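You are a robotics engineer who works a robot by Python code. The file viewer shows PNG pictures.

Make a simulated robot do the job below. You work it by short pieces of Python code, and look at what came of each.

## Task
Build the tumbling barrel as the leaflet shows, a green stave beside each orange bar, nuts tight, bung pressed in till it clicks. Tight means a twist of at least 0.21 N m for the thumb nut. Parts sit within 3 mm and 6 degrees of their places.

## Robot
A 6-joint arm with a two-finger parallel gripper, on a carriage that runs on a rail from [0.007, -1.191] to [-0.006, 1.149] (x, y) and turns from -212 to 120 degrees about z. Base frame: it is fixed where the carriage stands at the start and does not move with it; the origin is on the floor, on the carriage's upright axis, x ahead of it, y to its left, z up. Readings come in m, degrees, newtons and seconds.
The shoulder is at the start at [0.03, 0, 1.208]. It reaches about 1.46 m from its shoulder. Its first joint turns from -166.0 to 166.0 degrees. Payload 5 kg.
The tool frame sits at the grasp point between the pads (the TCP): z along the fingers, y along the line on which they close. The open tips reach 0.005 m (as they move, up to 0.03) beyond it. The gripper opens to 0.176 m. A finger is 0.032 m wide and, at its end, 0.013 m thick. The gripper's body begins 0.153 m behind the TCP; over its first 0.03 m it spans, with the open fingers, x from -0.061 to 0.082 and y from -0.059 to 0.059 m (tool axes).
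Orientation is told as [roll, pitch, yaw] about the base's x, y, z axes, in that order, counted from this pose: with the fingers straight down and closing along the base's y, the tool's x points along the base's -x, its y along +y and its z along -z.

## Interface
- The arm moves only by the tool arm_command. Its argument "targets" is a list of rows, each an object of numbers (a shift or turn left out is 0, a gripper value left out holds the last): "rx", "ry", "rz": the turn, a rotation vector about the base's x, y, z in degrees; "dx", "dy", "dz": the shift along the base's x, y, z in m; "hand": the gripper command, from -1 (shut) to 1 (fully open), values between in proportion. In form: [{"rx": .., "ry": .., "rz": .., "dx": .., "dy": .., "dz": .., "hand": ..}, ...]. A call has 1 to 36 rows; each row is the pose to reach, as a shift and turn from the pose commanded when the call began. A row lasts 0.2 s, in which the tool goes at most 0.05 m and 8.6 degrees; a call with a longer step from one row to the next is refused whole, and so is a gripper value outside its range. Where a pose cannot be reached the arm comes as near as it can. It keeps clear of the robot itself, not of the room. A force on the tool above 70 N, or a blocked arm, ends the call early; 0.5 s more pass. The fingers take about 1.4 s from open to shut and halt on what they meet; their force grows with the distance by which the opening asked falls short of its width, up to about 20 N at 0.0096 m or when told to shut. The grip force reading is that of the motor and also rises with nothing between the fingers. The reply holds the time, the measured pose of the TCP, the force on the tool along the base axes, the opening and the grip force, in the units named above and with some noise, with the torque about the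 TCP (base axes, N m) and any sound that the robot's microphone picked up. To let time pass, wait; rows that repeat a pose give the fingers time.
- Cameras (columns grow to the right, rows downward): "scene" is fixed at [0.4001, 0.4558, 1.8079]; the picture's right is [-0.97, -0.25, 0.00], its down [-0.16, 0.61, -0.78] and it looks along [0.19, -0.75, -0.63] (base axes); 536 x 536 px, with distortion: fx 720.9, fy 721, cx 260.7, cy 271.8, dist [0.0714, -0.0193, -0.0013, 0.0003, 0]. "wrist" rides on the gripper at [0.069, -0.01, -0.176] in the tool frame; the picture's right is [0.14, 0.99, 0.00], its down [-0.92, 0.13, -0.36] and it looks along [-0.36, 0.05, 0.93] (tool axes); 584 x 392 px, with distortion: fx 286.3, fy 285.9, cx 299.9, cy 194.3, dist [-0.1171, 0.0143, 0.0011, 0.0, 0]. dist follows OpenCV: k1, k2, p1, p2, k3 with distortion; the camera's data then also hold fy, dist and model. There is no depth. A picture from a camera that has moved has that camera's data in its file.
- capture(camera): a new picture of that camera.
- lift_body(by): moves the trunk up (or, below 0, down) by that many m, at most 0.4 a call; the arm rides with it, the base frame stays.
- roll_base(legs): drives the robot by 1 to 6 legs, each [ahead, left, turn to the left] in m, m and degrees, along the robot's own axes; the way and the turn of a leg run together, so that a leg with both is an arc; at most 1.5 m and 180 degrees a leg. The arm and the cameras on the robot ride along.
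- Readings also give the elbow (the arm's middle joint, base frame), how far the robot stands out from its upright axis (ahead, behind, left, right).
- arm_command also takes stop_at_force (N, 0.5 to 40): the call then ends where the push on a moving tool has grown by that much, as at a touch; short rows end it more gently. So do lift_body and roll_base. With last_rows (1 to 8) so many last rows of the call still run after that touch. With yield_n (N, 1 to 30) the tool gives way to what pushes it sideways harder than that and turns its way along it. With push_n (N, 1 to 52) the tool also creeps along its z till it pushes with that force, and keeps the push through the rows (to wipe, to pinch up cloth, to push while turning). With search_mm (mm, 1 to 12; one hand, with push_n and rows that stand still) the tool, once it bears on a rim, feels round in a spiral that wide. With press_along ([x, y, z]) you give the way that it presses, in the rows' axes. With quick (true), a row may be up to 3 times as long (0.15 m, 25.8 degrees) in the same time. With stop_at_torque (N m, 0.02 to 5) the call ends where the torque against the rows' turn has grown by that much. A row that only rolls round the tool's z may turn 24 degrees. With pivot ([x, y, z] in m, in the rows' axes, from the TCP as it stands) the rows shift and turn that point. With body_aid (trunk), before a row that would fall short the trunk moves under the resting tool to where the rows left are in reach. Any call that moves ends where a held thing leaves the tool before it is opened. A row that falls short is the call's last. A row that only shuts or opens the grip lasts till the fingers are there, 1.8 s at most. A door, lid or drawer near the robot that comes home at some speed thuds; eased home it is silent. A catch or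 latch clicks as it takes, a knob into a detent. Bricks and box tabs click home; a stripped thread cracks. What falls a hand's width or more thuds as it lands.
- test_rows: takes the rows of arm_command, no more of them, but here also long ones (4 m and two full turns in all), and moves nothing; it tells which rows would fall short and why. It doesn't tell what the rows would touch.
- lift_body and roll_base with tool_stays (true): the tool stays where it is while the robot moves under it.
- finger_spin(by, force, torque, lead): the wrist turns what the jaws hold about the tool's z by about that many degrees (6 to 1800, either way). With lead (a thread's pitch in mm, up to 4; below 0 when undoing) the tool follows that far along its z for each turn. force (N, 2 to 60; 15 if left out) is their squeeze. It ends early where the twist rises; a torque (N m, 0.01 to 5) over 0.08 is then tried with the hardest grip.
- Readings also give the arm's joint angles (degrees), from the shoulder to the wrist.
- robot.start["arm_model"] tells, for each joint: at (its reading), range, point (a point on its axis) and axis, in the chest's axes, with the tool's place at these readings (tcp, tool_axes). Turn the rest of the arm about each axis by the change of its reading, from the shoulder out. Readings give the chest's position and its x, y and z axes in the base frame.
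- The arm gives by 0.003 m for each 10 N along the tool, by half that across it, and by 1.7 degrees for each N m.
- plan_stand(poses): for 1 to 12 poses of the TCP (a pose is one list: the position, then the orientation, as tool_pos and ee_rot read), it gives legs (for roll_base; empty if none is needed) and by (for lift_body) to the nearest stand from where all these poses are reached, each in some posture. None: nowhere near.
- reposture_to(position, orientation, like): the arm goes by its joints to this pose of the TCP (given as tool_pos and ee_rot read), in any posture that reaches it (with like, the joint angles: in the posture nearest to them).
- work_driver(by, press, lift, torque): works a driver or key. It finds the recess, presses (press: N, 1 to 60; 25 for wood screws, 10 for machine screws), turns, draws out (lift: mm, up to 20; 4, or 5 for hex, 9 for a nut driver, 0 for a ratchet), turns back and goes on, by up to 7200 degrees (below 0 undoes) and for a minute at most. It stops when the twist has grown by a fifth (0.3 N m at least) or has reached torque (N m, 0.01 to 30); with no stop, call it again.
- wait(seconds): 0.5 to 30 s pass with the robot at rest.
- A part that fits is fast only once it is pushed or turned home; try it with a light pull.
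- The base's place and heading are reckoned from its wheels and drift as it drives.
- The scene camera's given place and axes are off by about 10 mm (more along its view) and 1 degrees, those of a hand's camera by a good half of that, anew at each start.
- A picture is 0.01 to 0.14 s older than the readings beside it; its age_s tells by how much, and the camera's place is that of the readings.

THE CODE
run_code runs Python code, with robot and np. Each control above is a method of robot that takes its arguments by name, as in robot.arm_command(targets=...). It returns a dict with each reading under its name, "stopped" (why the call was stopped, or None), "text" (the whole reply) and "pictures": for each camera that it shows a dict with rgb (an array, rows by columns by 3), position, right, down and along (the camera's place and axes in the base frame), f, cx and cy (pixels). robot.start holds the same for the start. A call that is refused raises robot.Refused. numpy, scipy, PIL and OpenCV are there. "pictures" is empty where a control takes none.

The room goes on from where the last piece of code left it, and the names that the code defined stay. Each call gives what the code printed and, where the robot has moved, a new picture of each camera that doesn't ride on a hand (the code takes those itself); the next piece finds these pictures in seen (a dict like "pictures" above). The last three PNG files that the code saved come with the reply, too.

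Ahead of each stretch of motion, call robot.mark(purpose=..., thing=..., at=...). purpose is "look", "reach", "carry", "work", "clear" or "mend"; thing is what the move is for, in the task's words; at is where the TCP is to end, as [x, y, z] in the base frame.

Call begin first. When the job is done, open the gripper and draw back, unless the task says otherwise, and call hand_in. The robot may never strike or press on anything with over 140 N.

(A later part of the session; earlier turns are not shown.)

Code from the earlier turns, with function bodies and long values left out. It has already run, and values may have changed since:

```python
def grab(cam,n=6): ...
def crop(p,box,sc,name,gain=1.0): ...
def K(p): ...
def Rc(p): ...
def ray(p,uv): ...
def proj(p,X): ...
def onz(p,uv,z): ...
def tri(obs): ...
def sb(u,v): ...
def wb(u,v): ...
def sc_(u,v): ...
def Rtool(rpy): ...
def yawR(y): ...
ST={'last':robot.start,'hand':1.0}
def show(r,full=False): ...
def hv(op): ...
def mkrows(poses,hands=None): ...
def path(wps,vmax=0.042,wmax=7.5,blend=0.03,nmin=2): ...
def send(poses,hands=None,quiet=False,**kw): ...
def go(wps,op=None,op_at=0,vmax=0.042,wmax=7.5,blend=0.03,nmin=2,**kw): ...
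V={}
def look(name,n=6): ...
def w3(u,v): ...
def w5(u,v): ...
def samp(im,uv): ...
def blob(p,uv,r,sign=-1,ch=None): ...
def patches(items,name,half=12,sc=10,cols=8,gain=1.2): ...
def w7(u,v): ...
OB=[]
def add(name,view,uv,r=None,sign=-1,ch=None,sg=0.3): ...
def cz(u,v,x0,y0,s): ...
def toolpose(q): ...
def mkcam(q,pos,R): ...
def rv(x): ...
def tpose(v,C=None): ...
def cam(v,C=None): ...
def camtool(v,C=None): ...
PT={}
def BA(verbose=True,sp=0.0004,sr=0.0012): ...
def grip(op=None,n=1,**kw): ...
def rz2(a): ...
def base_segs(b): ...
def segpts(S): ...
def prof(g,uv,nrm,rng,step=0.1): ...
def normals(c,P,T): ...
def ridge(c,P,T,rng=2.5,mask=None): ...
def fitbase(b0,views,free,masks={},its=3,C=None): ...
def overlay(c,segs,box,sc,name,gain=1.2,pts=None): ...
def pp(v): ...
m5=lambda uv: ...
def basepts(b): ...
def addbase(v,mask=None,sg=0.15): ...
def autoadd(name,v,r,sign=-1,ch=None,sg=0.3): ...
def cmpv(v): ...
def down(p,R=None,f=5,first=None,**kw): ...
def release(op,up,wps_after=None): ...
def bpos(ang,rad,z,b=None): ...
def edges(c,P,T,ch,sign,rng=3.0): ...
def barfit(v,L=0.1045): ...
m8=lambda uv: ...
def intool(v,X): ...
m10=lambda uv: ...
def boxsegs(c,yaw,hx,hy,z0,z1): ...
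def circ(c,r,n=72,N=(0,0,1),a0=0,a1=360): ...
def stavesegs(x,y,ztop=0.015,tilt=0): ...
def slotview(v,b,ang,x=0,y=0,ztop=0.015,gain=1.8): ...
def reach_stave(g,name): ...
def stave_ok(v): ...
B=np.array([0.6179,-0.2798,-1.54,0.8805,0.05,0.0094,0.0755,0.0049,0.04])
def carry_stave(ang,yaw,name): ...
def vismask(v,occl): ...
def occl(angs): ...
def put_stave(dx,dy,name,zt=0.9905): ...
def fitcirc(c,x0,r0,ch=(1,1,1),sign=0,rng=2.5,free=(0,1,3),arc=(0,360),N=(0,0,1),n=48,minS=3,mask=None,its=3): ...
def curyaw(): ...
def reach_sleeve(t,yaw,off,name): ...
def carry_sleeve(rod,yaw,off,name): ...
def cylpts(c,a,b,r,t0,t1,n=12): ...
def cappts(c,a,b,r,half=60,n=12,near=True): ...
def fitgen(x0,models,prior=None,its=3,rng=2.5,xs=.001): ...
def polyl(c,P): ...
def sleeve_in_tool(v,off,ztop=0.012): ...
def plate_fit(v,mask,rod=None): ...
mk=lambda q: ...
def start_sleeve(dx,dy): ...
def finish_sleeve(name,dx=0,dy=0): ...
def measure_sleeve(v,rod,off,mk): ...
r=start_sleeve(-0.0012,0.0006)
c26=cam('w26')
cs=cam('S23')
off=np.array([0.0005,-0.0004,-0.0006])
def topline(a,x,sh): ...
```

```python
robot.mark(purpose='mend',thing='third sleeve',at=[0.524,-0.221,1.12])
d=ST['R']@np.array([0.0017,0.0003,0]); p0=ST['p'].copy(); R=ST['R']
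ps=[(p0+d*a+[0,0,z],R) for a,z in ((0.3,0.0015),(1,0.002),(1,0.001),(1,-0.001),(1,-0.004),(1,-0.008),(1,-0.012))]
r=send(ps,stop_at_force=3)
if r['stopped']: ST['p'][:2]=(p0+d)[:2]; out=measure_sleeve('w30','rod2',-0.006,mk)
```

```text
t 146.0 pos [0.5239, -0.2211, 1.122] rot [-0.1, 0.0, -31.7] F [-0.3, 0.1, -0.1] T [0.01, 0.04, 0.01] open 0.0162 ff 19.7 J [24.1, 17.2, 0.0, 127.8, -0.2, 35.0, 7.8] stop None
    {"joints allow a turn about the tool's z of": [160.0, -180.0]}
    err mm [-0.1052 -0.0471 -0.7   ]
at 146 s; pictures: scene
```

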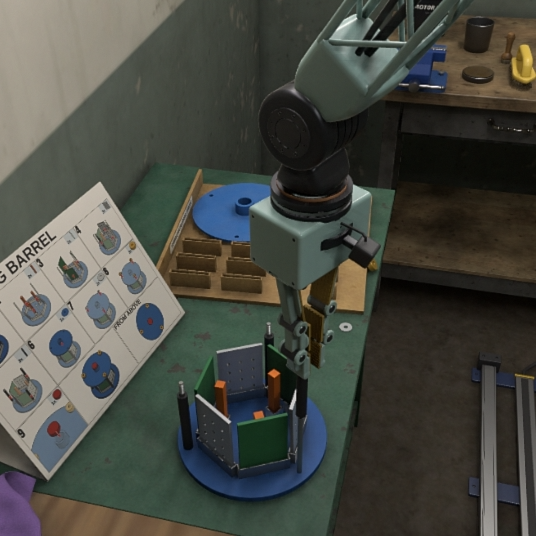

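```python
robot.mark(purpose='carry',thing='third sleeve',at=[0.524,-0.221,0.99])
if finish_sleeve('third sleeve',0,0):
    g=bpos(180,0.0753,0.996); Y=yawR(B[2]-90); p0=ST['p'].copy()
    robot.mark(purpose='mend',thing='leaning grey stave',at=g.tolist())
    r=go([([p0[0],p0[1],1.06],ST['R']),(g+[0,0,0.062],Y),(g,Y)],blend=0.015,op=0.022,op_at=0.5)
    p=look('w31',6); crop(p,(150,20,450,280),4,'a.png',1.2)
    b=addbase('w31',vismask('w31',occl((0,60,120,240,300)))); print('slot in tool',intool('w31',bpos(180,0.0755,0.979,b)))
```

```text
t 147.9 pos [0.5237, -0.2219, 0.9984] rot [-0.1, 0.2, -31.7] F [1.7, -1.4, -1.4] T [0.01, 0.04, 0.04] open 0.0162 ff 19.6 J [24.1, 28.0, 0.0, 132.7, -0.4, 19.5, 7.9] stop None
    {"joints allow a turn about the tool's z of": [160.0, -180.0]}
    err mm [-0.3052 -0.8471 -0.6   ]
t 149.2 pos [0.5251, -0.2212, 0.9904] rot [-0.1, 0.1, -31.7] F [1.4, -1.7, -0.4] T [-0.02, 0.02, 0.03] open 0.0162 ff 19.8 J [24.1, 28.7, 0.0, 132.9, -0.4, 18.5, 8.0] stop stopped in row 3: the force on the tool changed by as much as was asked; the commanded pose now lies on the row's line, as far along as the tool got
    {"joints allow a turn about the tool's z of": [160.0, -180.0], 'stopped in row 3': "the force on the tool changed by as much as was asked; the commanded pose now lies on the row's line, as far along as the tool got"}
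    err mm [0. 0. 0.]
t 152.9 pos [0.5417, -0.279, 0.9975] rot [0.0, 0.1, -91.5] F [-0.8, -0.2, 0.7] T [-0.06, -0.05, 0.03] open 0.0214 ff 0.0 J [28.5, 30.1, 0.0, 127.7, -0.1, 22.3, 63.2] stop None
    {"joints allow a turn about the tool's z of": [110.0, -230.0]}
    err mm [-0.9272 -1.2237  1.5   ]
w31 [ 0.6182 -0.2788 -1.3938  0.879 ] 0.10102201187952123 34
slot in tool [ 0.0006 -0.0004  0.0172]
at 153 s; pictures: scene, a.png
```

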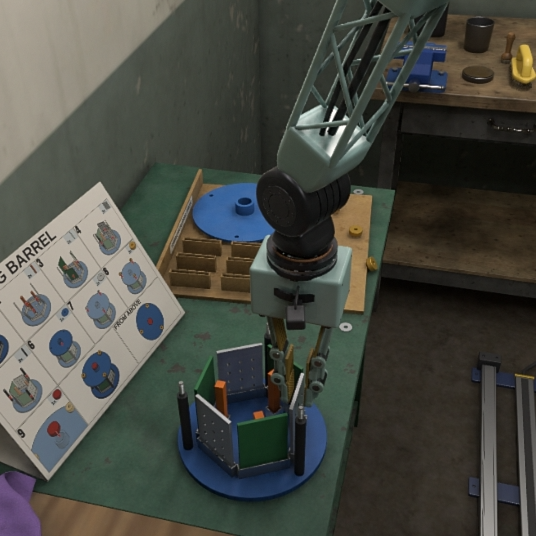

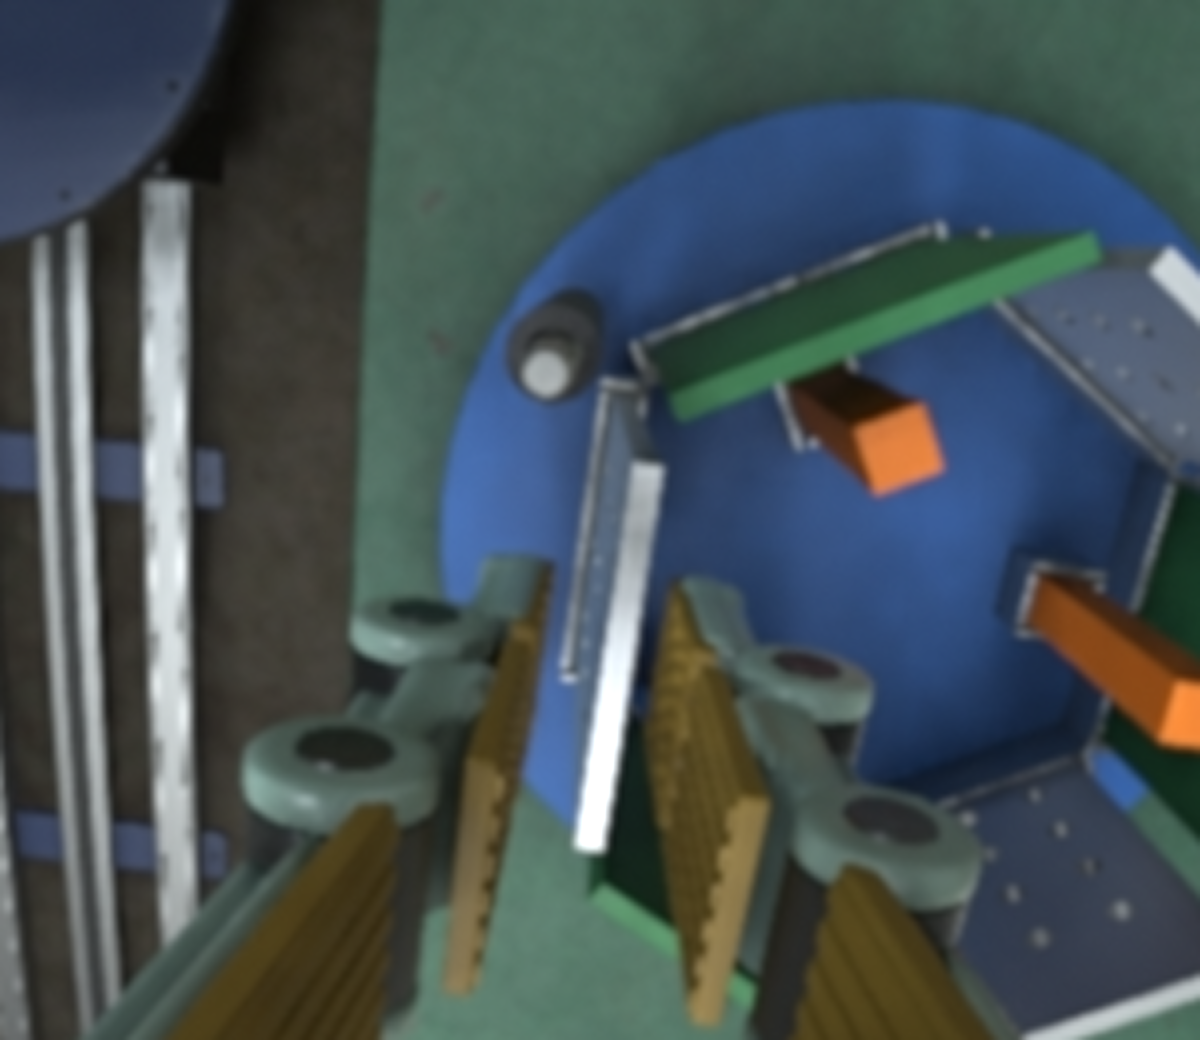

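```python
print(onz(camtool('w31'),[cz(647,463,150,20,4),cz(590,850,150,20,4)],0.0172))
r=grip(0.003)
r=grip(0.016)
p=look('w32',6); crop(p,(250,100,350,260),5,'a.png',1.2)
ct=camtool('w32')
def toptool(x): 
    t=np.linspace(-0.03,0.03,12); return np.vstack([np.c_[t,np.full(12,x[0]+k*0.0025),np.full(12,0.0172)] for k in (1,-1)]),np.tile([1.,0,0],(24,1))
for v in ('w31','w32'): print([fitgen([y0],[(camtool(v),toptool,(1,1,1),0,8)],rng=2) for y0 in (0,0.003)])
```

```text
[[ 0.0383  0.0021  0.0172]
 [-0.0361  0.003   0.0172]]
t 153.6 pos [0.5417, -0.279, 0.9977] rot [0.1, 0.0, -91.5] F [0.2, 0.3, -0.1] T [0.01, -0.02, 0.05] open 0.0049 ff 17.2 J [28.5, 30.0, 0.0, 127.8, -0.1, 22.2, 63.2] stop None
    {'mean force': [-0.28, 0.29, -0.17], "joints allow a turn about the tool's z of": [110.0, -230.0]}
    err mm [-0.9272 -1.2237  1.7   ]
t 154.4 pos [0.5417, -0.279, 0.9977] rot [0.1, 0.0, -91.5] F [0.5, 0.0, 0.2] T [-0.01, 0.0, -0.01] open 0.016 ff 0.0 J [28.5, 30.0, 0.0, 127.8, -0.1, 22.2, 63.2] stop None
    {'mean force': [0.28, 0.25, -0.16], "joints allow a turn about the tool's z of": [110.0, -230.0]}
    err mm [-0.9272 -1.2237  1.7   ]
numpy/_core/fromnumeric.py:3860: RuntimeWarning: Mean of empty slice.
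  return _methods._mean(a, axis=axis, dtype=dtype,
numpy/_core/_methods.py:144: RuntimeWarning: invalid value encountered in scalar divide
  ret = ret.dtype.type(ret / rcount)
[(array([0.]), nan, [0]), (array([0.0025]), 0.43, [24])]
[(array([-0.0001]), 0.3, [24]), (array([0.005]), 0.47, [20])]
at 154 s; pictures: scene, a.png
```

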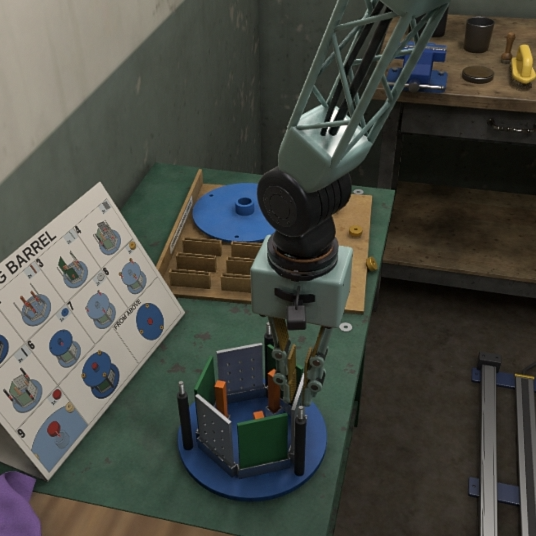

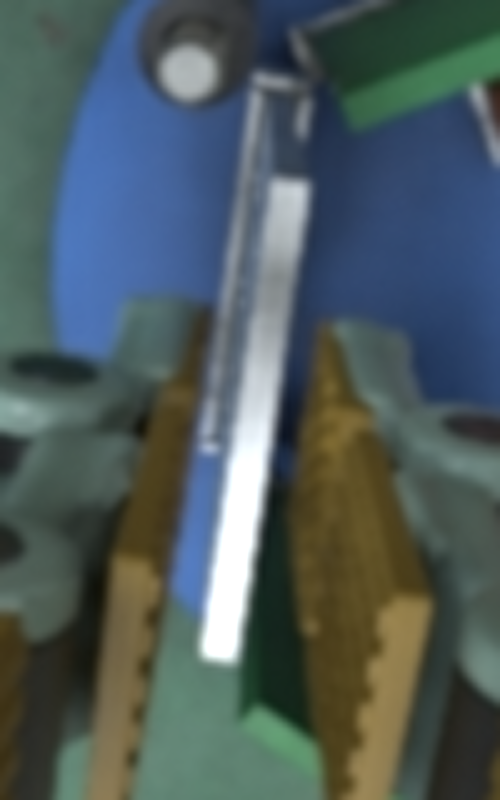

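```python
add('collar','w2',w3(258,683),sg=1)
c13=cam('w13'); c11=cam('w11'); LC=np.mean([PT[k] for k in ('hole1','hole2','hole3')],0)
x=fitgen([LC[0],LC[1],0.895,0.0135],[(c,lambda x:circ(x[:3],x[3],48),(1,1,1),0,5) for c in (c13,c11,cam('w7'),cam('S23'))]); print('bore',x,LC); OB[:]=[o for o in OB if o[0]!='collar']
print('outer',fitgen([0.018],[(c,lambda y:circ(x[0][:3],y[0],48),(1,1,1),0,5) for c in (c13,c11,cam('S23'))]))
print('rim',fitgen([LC[0],LC[1],0.12],[(c,lambda y:circ([y[0],y[1],LC[2]],y[2],90),(-1,0,1),0,8) for c in (c13,c11)]))
p0=ST['p'].copy()
robot.mark(purpose='clear',thing='grey stave',at=[p0[0],p0[1],1.08])
r=go([(np.r_[p0[:2],1.08],ST['R'])])
before=np.array(r['tool_pos']); xy0=r['robot x, y, heading']
robot.mark(purpose='reach',thing='lid',at=[LC[0],LC[1],0.906])
r=robot.roll_base(legs=[[0,-0.2,0]]); show(r,True); ST['last']=r
print(np.array(r['tool_pos'])-before)
```

```text
bore (array([ 0.7981, -0.8847,  0.8958,  0.0154]), 0.1, [48, 48, 48, 48]) [ 0.7978 -0.8846  0.8708]
outer (array([0.0154]), 0.1, [48, 48, 48])
rim (array([ 0.7978, -0.8842,  0.1207]), 0.29, [88, 60])
t 155.6 pos [0.5437, -0.2778, 1.0818] rot [0.2, -0.1, -91.6] F [0.6, 0.7, 0.2] T [-0.01, 0.0, 0.02] open 0.016 ff 0.1 J [28.4, 22.9, 0.0, 124.9, -0.1, 32.0, 63.2] stop None
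    {"joints allow a turn about the tool's z of": [110.0, -230.0]}
    err mm [ 1.0728 -0.0237  1.8   ]
t: 157.4
tool_pos: [0.5438, -0.479, 1.0815]
ee_rot: [0.0, 0.0, -91.5]
force: [0.2, -0.1, 0.9]
wrist_torque: [0.01, -0.01, 0.01]
opening: 0.016
finger_force: 0.1
joint angles: [28.5, 23.0, 0.0, 124.8, 0.0, 32.2, 63.1]
elbow: [0.2928, -0.3408, 1.7882]
trunk travel left (down, up): [-0.175, 0.175]
robot x, y, heading: [0.0022, -0.2016, 0.1]
stands out: [0.615, 0.247, 1.582, 1.219]
chest position: [0.0006, -0.202, 1.2068]
chest axes: [[1.0, 0.0021, 0.0001], [-0.0021, 1.0, 0.0001], [-0.0001, -0.0001, 1.0]]
[ 0.0001 -0.2012 -0.0003]
at 157 s; pictures: scene
```

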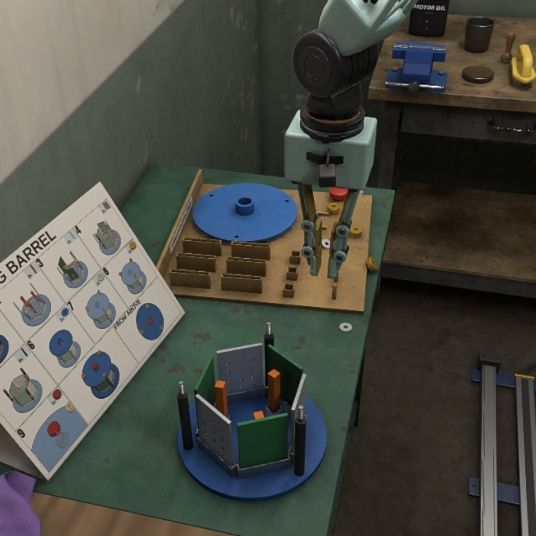

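```python
ST['p']=ST['p']+np.array([0.0003,-0.2018,-0.0003]); p=look('w33',8)
Y=yawR(-24.65); g=np.r_[LC[:2],0.945]
r=go([(g+[-0.02,0.03,0.05],Y),(g,Y)],op=0.06,blend=0.03)
p=look('w34',8); crop(p,(0,0,584,392),3,'a.png',1.1); crop(V['w33'],(0,0,584,392),2,'d.png',1.1)
c=cam('w34')
for k in ('hole1','hole2','hole3'): print(k,fitcirc(c,PT[k],0.0041,rng=4,free=(0,1))[0][:3]-PT[k])
print(fitcirc(c,[0.7981,-0.8847,0.8958],0.0154,rng=4,free=(0,1))); pp('w34')
```

```text
t 161.4 pos [0.8, -0.8819, 0.9462] rot [-0.1, 0.1, -24.6] F [0.5, -0.1, -0.3] T [-0.03, -0.01, -0.02] open 0.0603 ff 0.0 J [41.6, 62.1, 0.0, 57.3, 0.0, 60.7, -16.9] stop None
    {"joints allow a turn about the tool's z of": [190.0, -150.0]}
    err mm [2.1818 2.6901 1.2   ]
hole1 [-0.0006  0.0017  0.    ]
hole2 [-0.0018  0.002   0.    ]
hole3 [-0.0015  0.0012  0.    ]
(array([ 0.7966, -0.883 ,  0.8958,  0.0154]), 0.19, 48)
w34 pic pose [ 0.7998 -0.8809  0.9466] [  0.0092   0.0819 -24.5981] read [ 0.8    -0.8819  0.9462] cmd [ 0.7978 -0.8846  0.945 ]
at 161 s; pictures: scene, a.png, d.png
```

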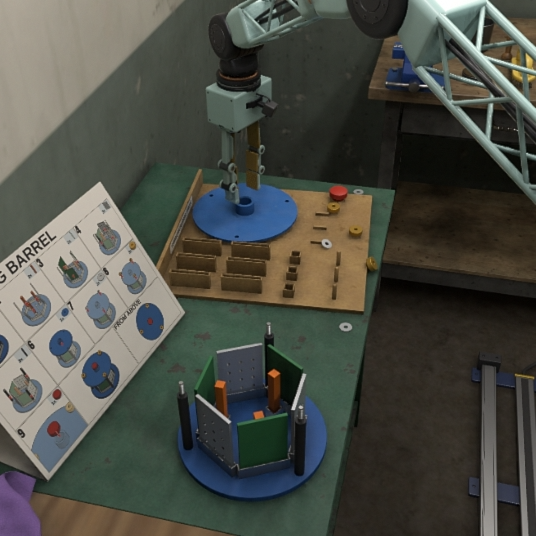

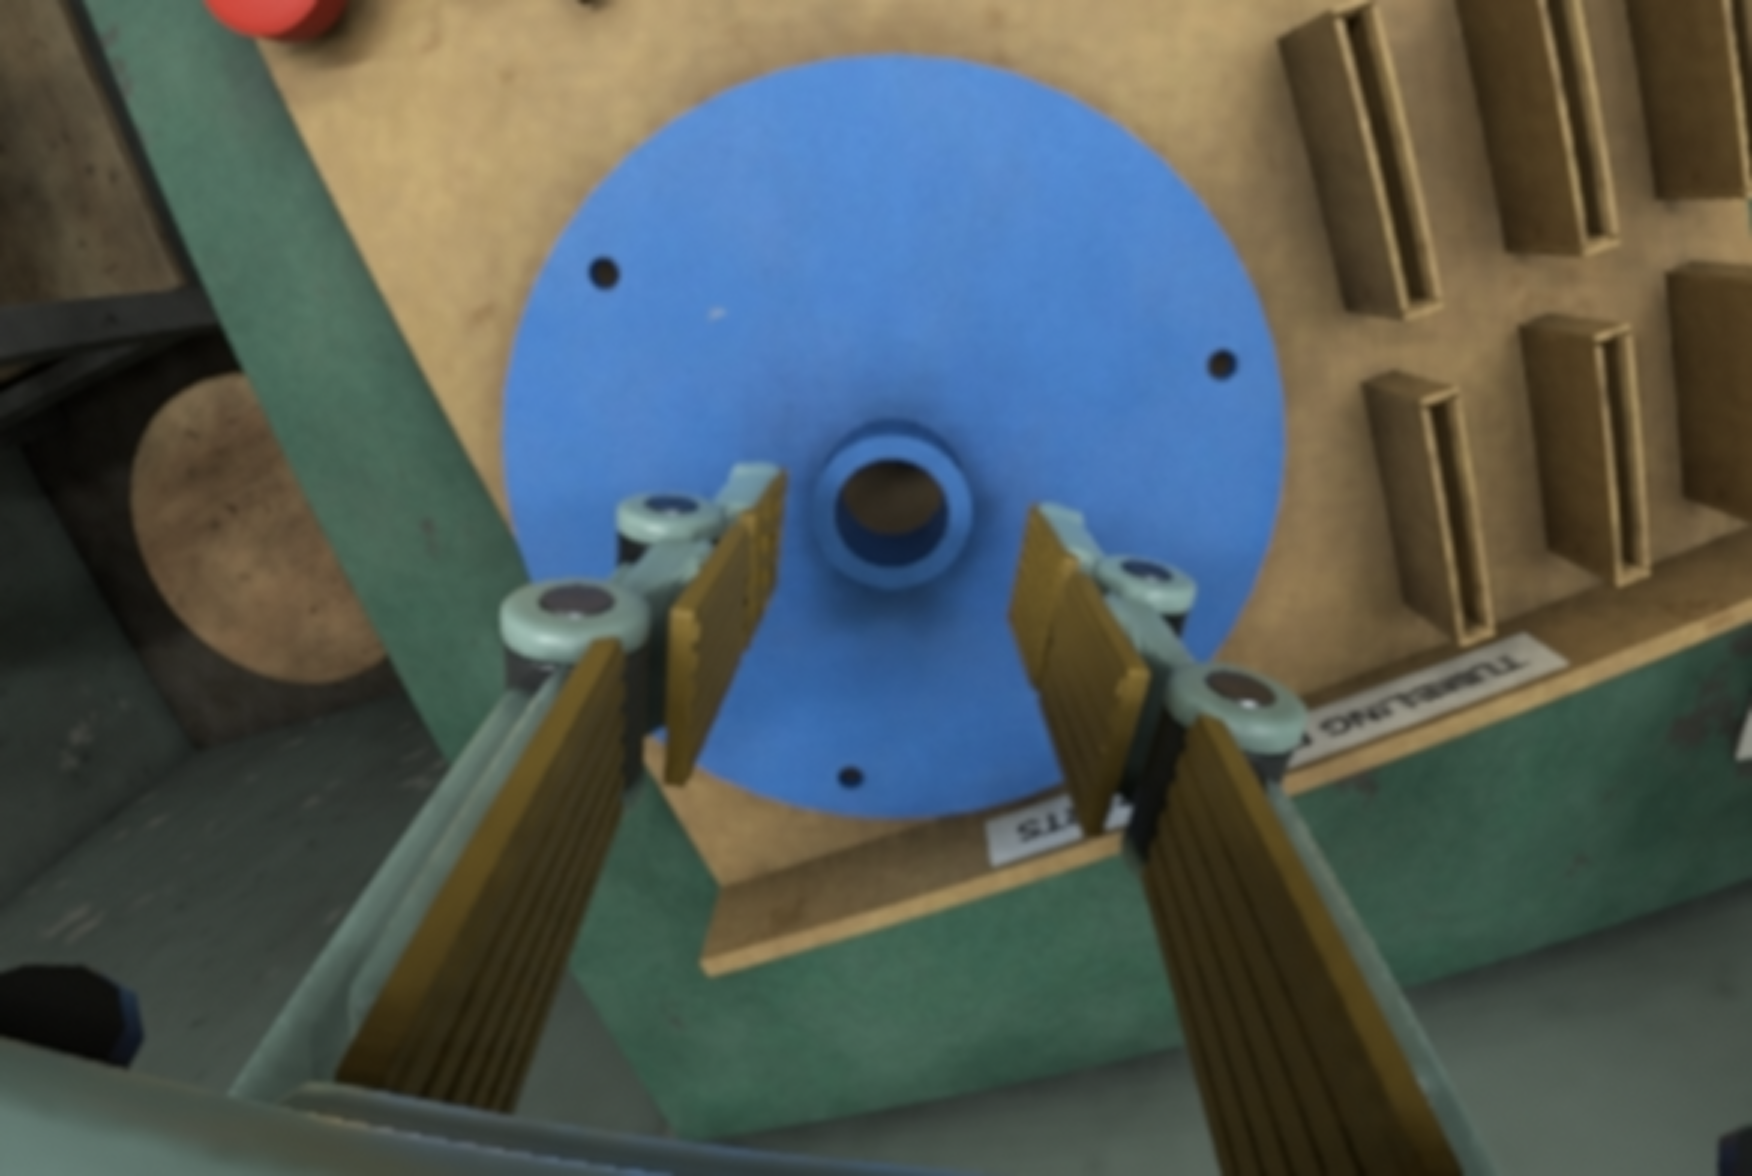

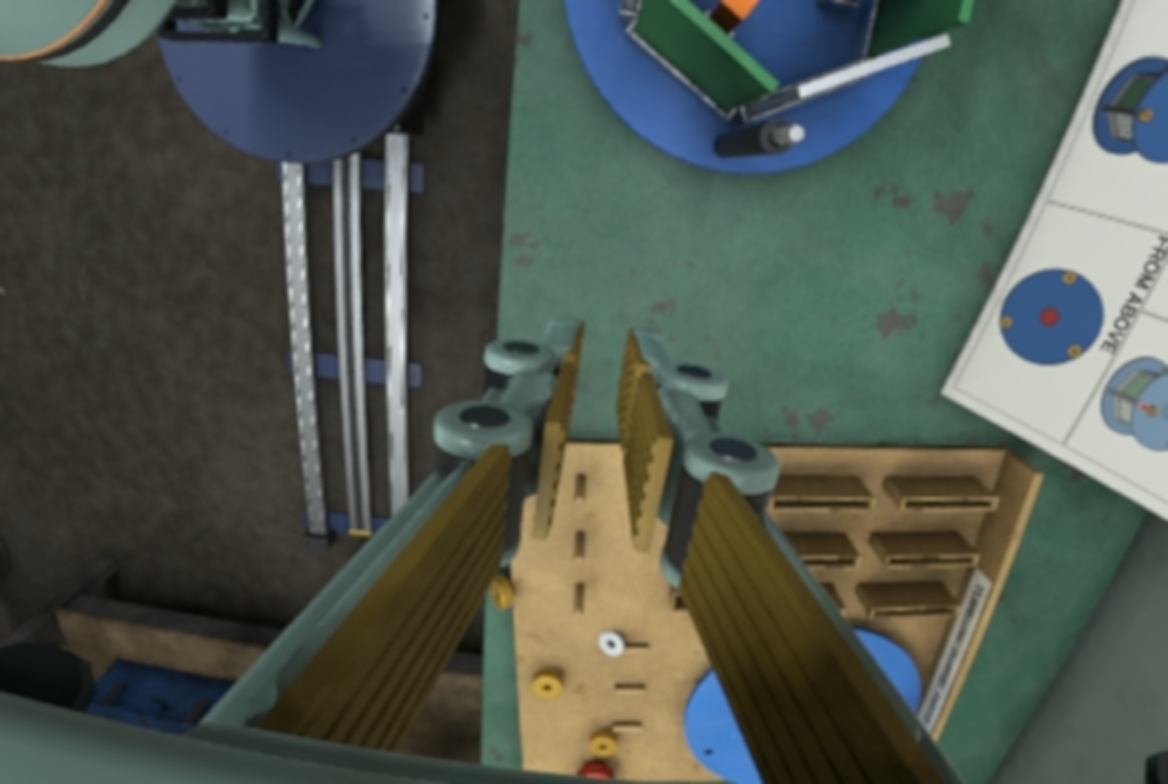

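```python
ST['p']=np.array([0.8010,-0.8826,0.9462])
r=go([([0.7981,-0.8847,0.93],Y),([0.7981,-0.8847,0.9065],Y)],vmax=0.02,blend=0.005)
p=look('w35',8)
def lid_in_tool(v,x0=(0,0,0.035,0,0,0)):
    ct=camtool(v)
    def T(x,P_): return P_@rv([x[3],x[4],x[5]]).T+x[:3]
    H=[0.1042*np.array([np.cos(a),np.sin(a),0]) for a in np.radians([60,180,300])]
    def mk_(c,r,n): 
        P_,T_=circ(c,r,n); return lambda x:(T(x,P_),T_)
    ms=[(ct,mk_(h,0.0041,24),(0,0.5,1),0,8) for h in H]+[(ct,mk_([0,0,0],0.1205,120),(-1,0,1),0,10,lambda q:q[:,1]<215),(ct,mk_([0,0,-0.025],0.0154,36),(1,1,1),0,5)]
    x,e,n=fitgen(x0,ms,rng=4,its=4,xs=[.001,.001,.001,.01,.01,.01])
    return x,e,n,[T(x,h) for h in H]
x,e,n,H=lid_in_tool('w35'); print(x[:3]*1e3,np.degrees(x[3:]),e,n)
crop(p,(120,0,480,330),4,'a.png',1.1)
```

```text
t 162.7 pos [0.7965, -0.8858, 0.907] rot [0.0, 0.1, -24.6] F [0.1, 0.0, -0.1] T [0.01, -0.02, -0.03] open 0.0603 ff 0.0 J [41.8, 64.3, 0.0, 57.5, 0.0, 58.3, -17.1] stop None
    {"joints allow a turn about the tool's z of": [190.0, -150.0]}
    err mm [-1.6 -1.1  0.5]
[ 0.8494  0.7986 37.1963] [-0.0228 -0.3689 -0.0505] 0.2 [24, 24, 24, 70, 36]
at 163 s; pictures: scene, a.png
```

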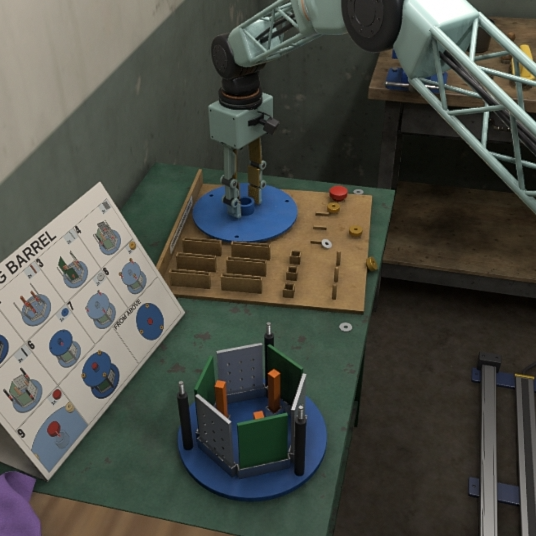

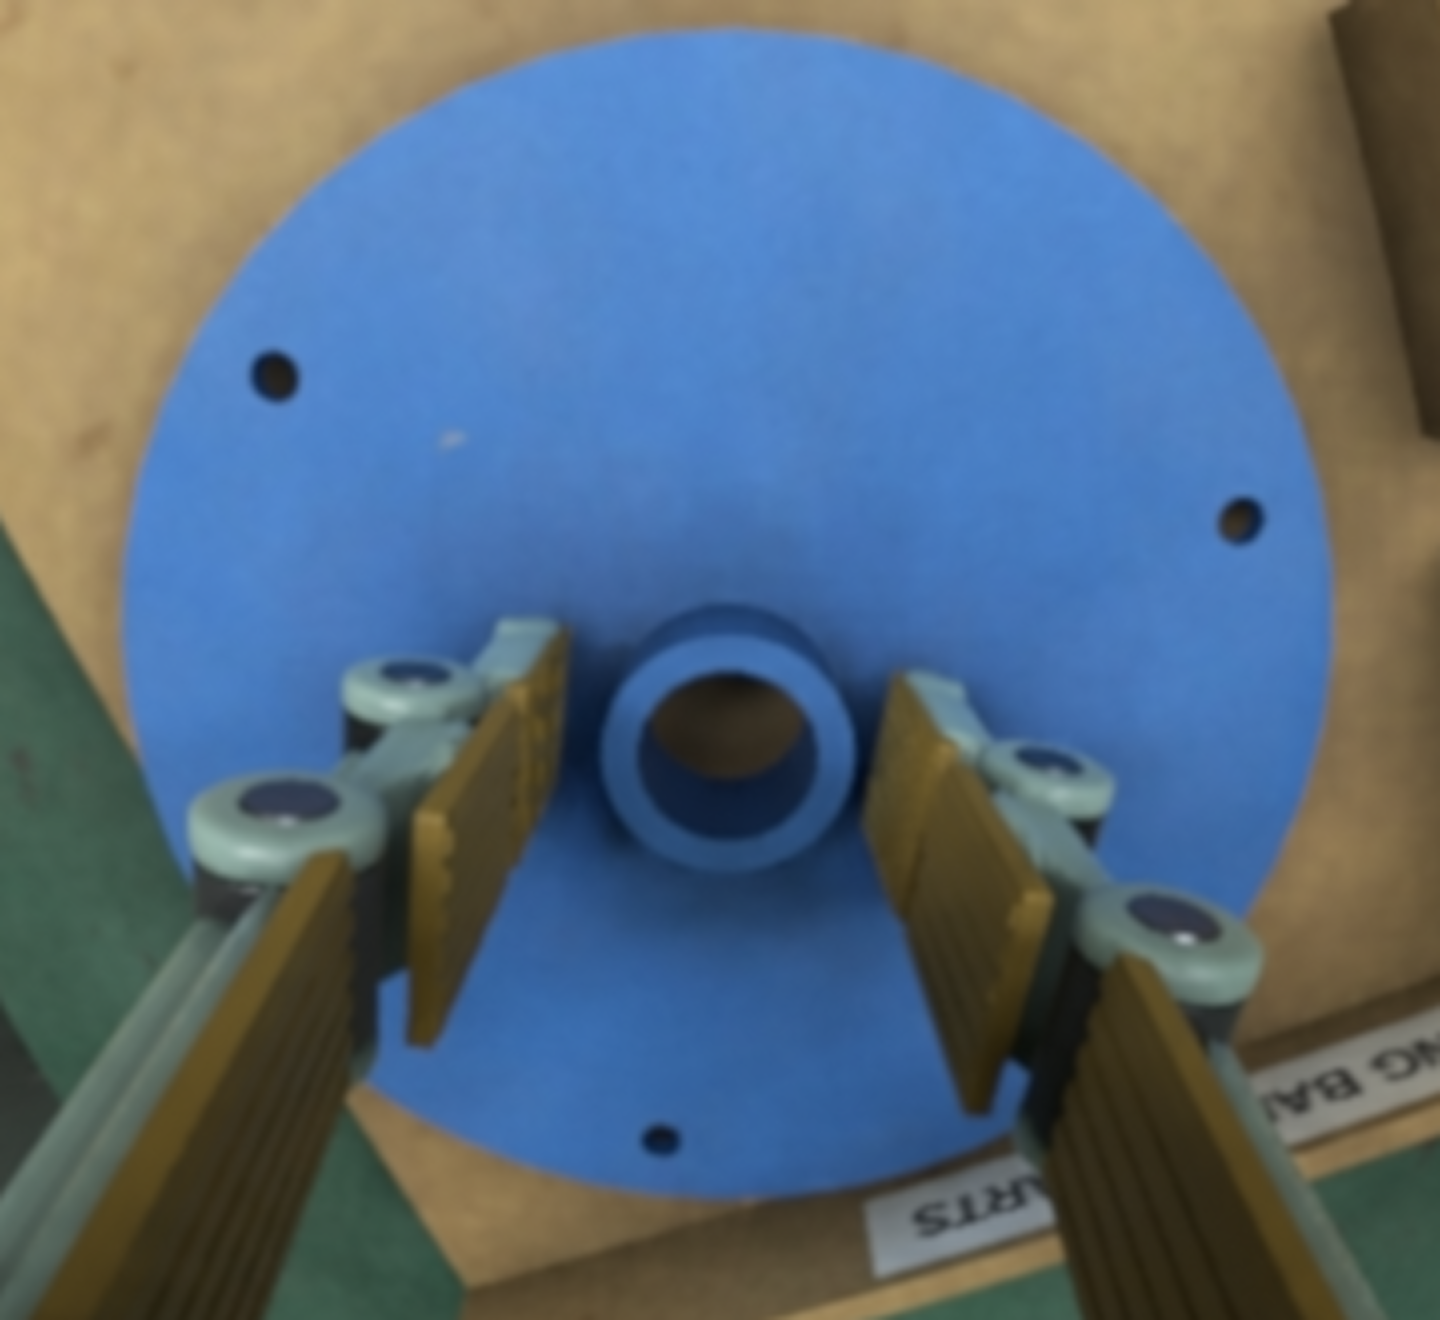

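```python
r=grip(); assert 0.038<r['opening']<0.046
robot.mark(purpose='carry',thing='lid',at=[B[0],B[1],1.022])
r=go([(ST['p']+[-0.001,0,0.06],ST['R'])],vmax=0.02)
p=look('w36',6); x,e,n,H=lid_in_tool('w36',x); print(x[:3]*1e3,np.degrees(x[3:]),e,n)
V['S36']=grab('scene',6); crop(V['S36'],(180,150,310,250),10,'a.png',1.5)
```

```text
t 163.9 pos [0.7967, -0.8854, 0.907] rot [0.0, 0.1, -24.6] F [0.6, 0.5, 0.6] T [-0.02, 0.0, 0.06] open 0.0438 ff 20.0 J [41.8, 64.2, 0.0, 57.6, 0.1, 58.3, -17.1] stop None
    {'mean force': [0.11, 0.37, 0.16], "joints allow a turn about the tool's z of": [190.0, -150.0]}
    err mm [-1.4 -0.7  0.5]
t 165.4 pos [0.7969, -0.8859, 0.9661] rot [0.0, 0.2, -24.6] F [0.9, -0.4, -7.1] T [-0.01, -0.01, -0.01] open 0.0438 ff 19.3 J [41.9, 61.2, 0.0, 57.0, 0.1, 62.0, -17.2] stop None
    {"joints allow a turn about the tool's z of": [190.0, -150.0]}
    err mm [-0.2 -1.2 -0.4]
[ 0.8485 -0.1381 37.1539] [-0.0588 -0.2651 -0.0847] 0.29 [24, 24, 24, 70, 36]
at 165 s; pictures: scene, a.png
```

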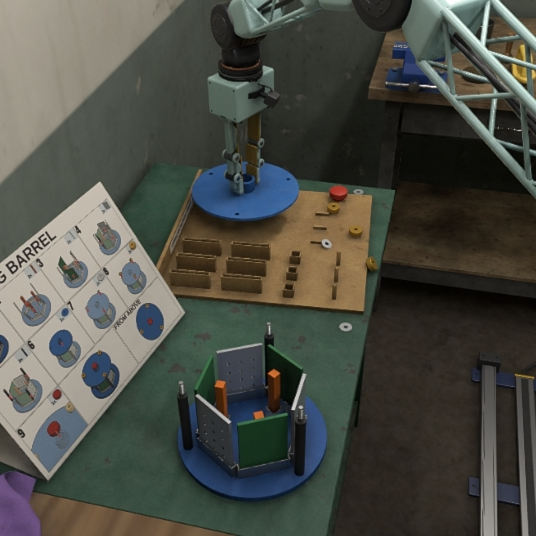

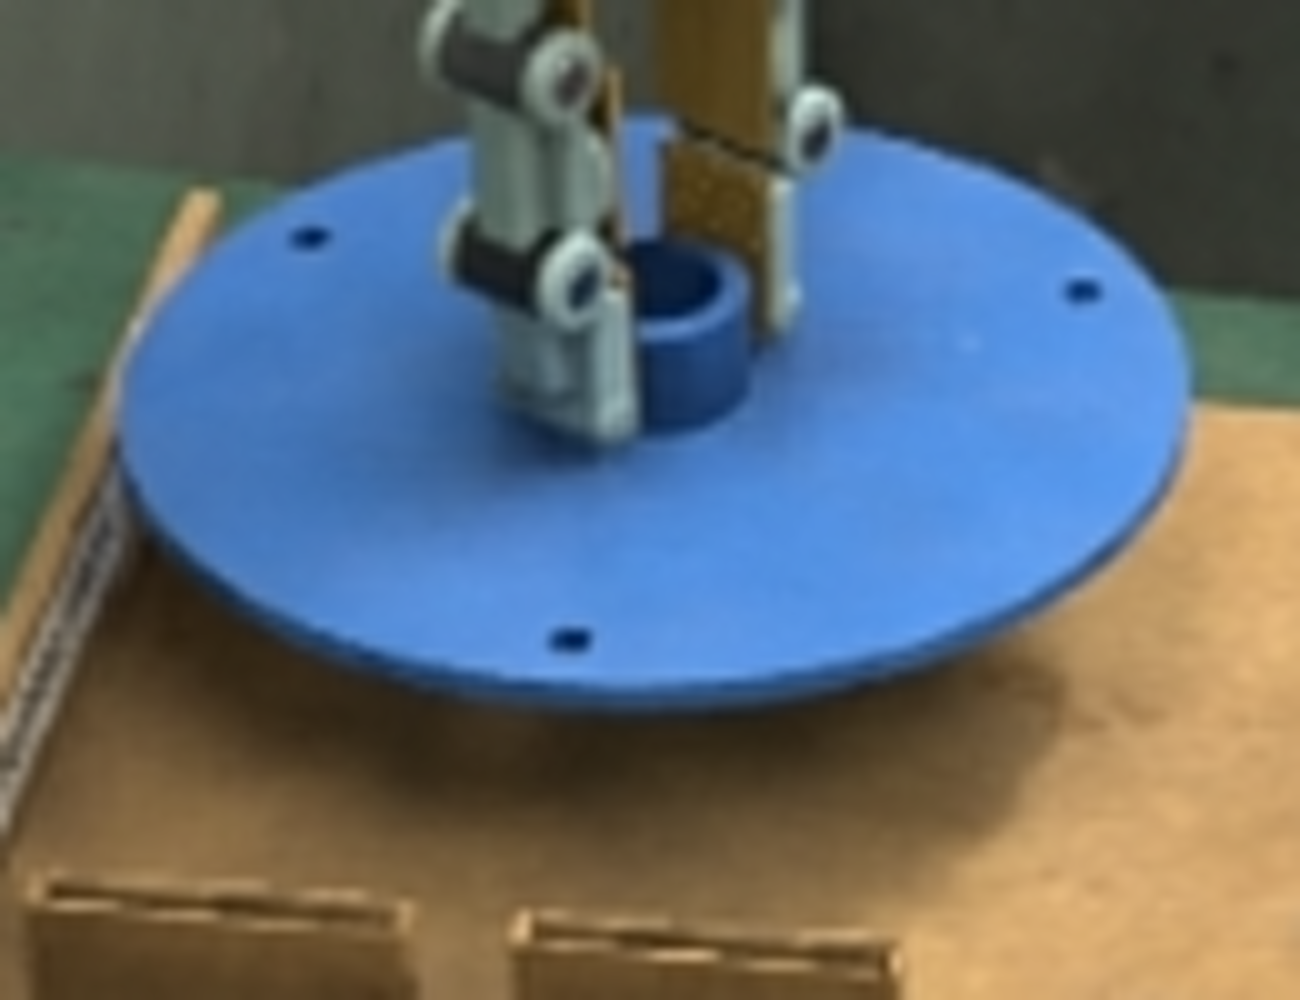

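```python
Y=yawR(B[2]+30+0.0); t=np.array([B[0],B[1],1.06])-Y@[0.0008,0,0]; p0=ST['p'].copy()
r=go([([0.775,-0.83,1.06],yawR(-19)),([0.69,-0.52,1.095],yawR(11)),(t+[0.003,-0.012,0.035],Y),(t,Y)],vmax=0.036,wmax=5,blend=0.03)
p=look('w37',10); x,e,n,H=lid_in_tool('w37',x); print(x[:3]*1e3,np.degrees(x[3:]),e,n); pp('w37')
V['S37']=grab('scene',10); crop(V['S37'],(160,300,345,510),7,'d.png',1.3); crop(p,(0,0,584,392),3,'a.png',1.1)
```

```text
t 170.2 pos [0.617, -0.2793, 1.0601] rot [0.1, -0.2, 28.3] F [-1.1, -0.1, -7.9] T [0.02, -0.04, 0.03] open 0.0438 ff 19.6 J [7.7, 25.1, 0.0, 124.8, 0.3, 30.0, -36.2] stop None
    {"joints allow a turn about the tool's z of": [210.0, -130.0]}
    err mm [-1.6033  0.1188  0.1   ]
[ 1.0422 -0.065  37.009 ] [ 0.076   0.1755 -0.033 ] 0.3 [24, 24, 24, 71, 36]
w37 pic pose [ 0.617  -0.2791  1.0604] [ 0.0936 -0.1922 28.289 ] read [ 0.617  -0.2793  1.0601] cmd [ 0.6186 -0.2794  1.06  ]
at 170 s; pictures: scene, d.png, a.png
```

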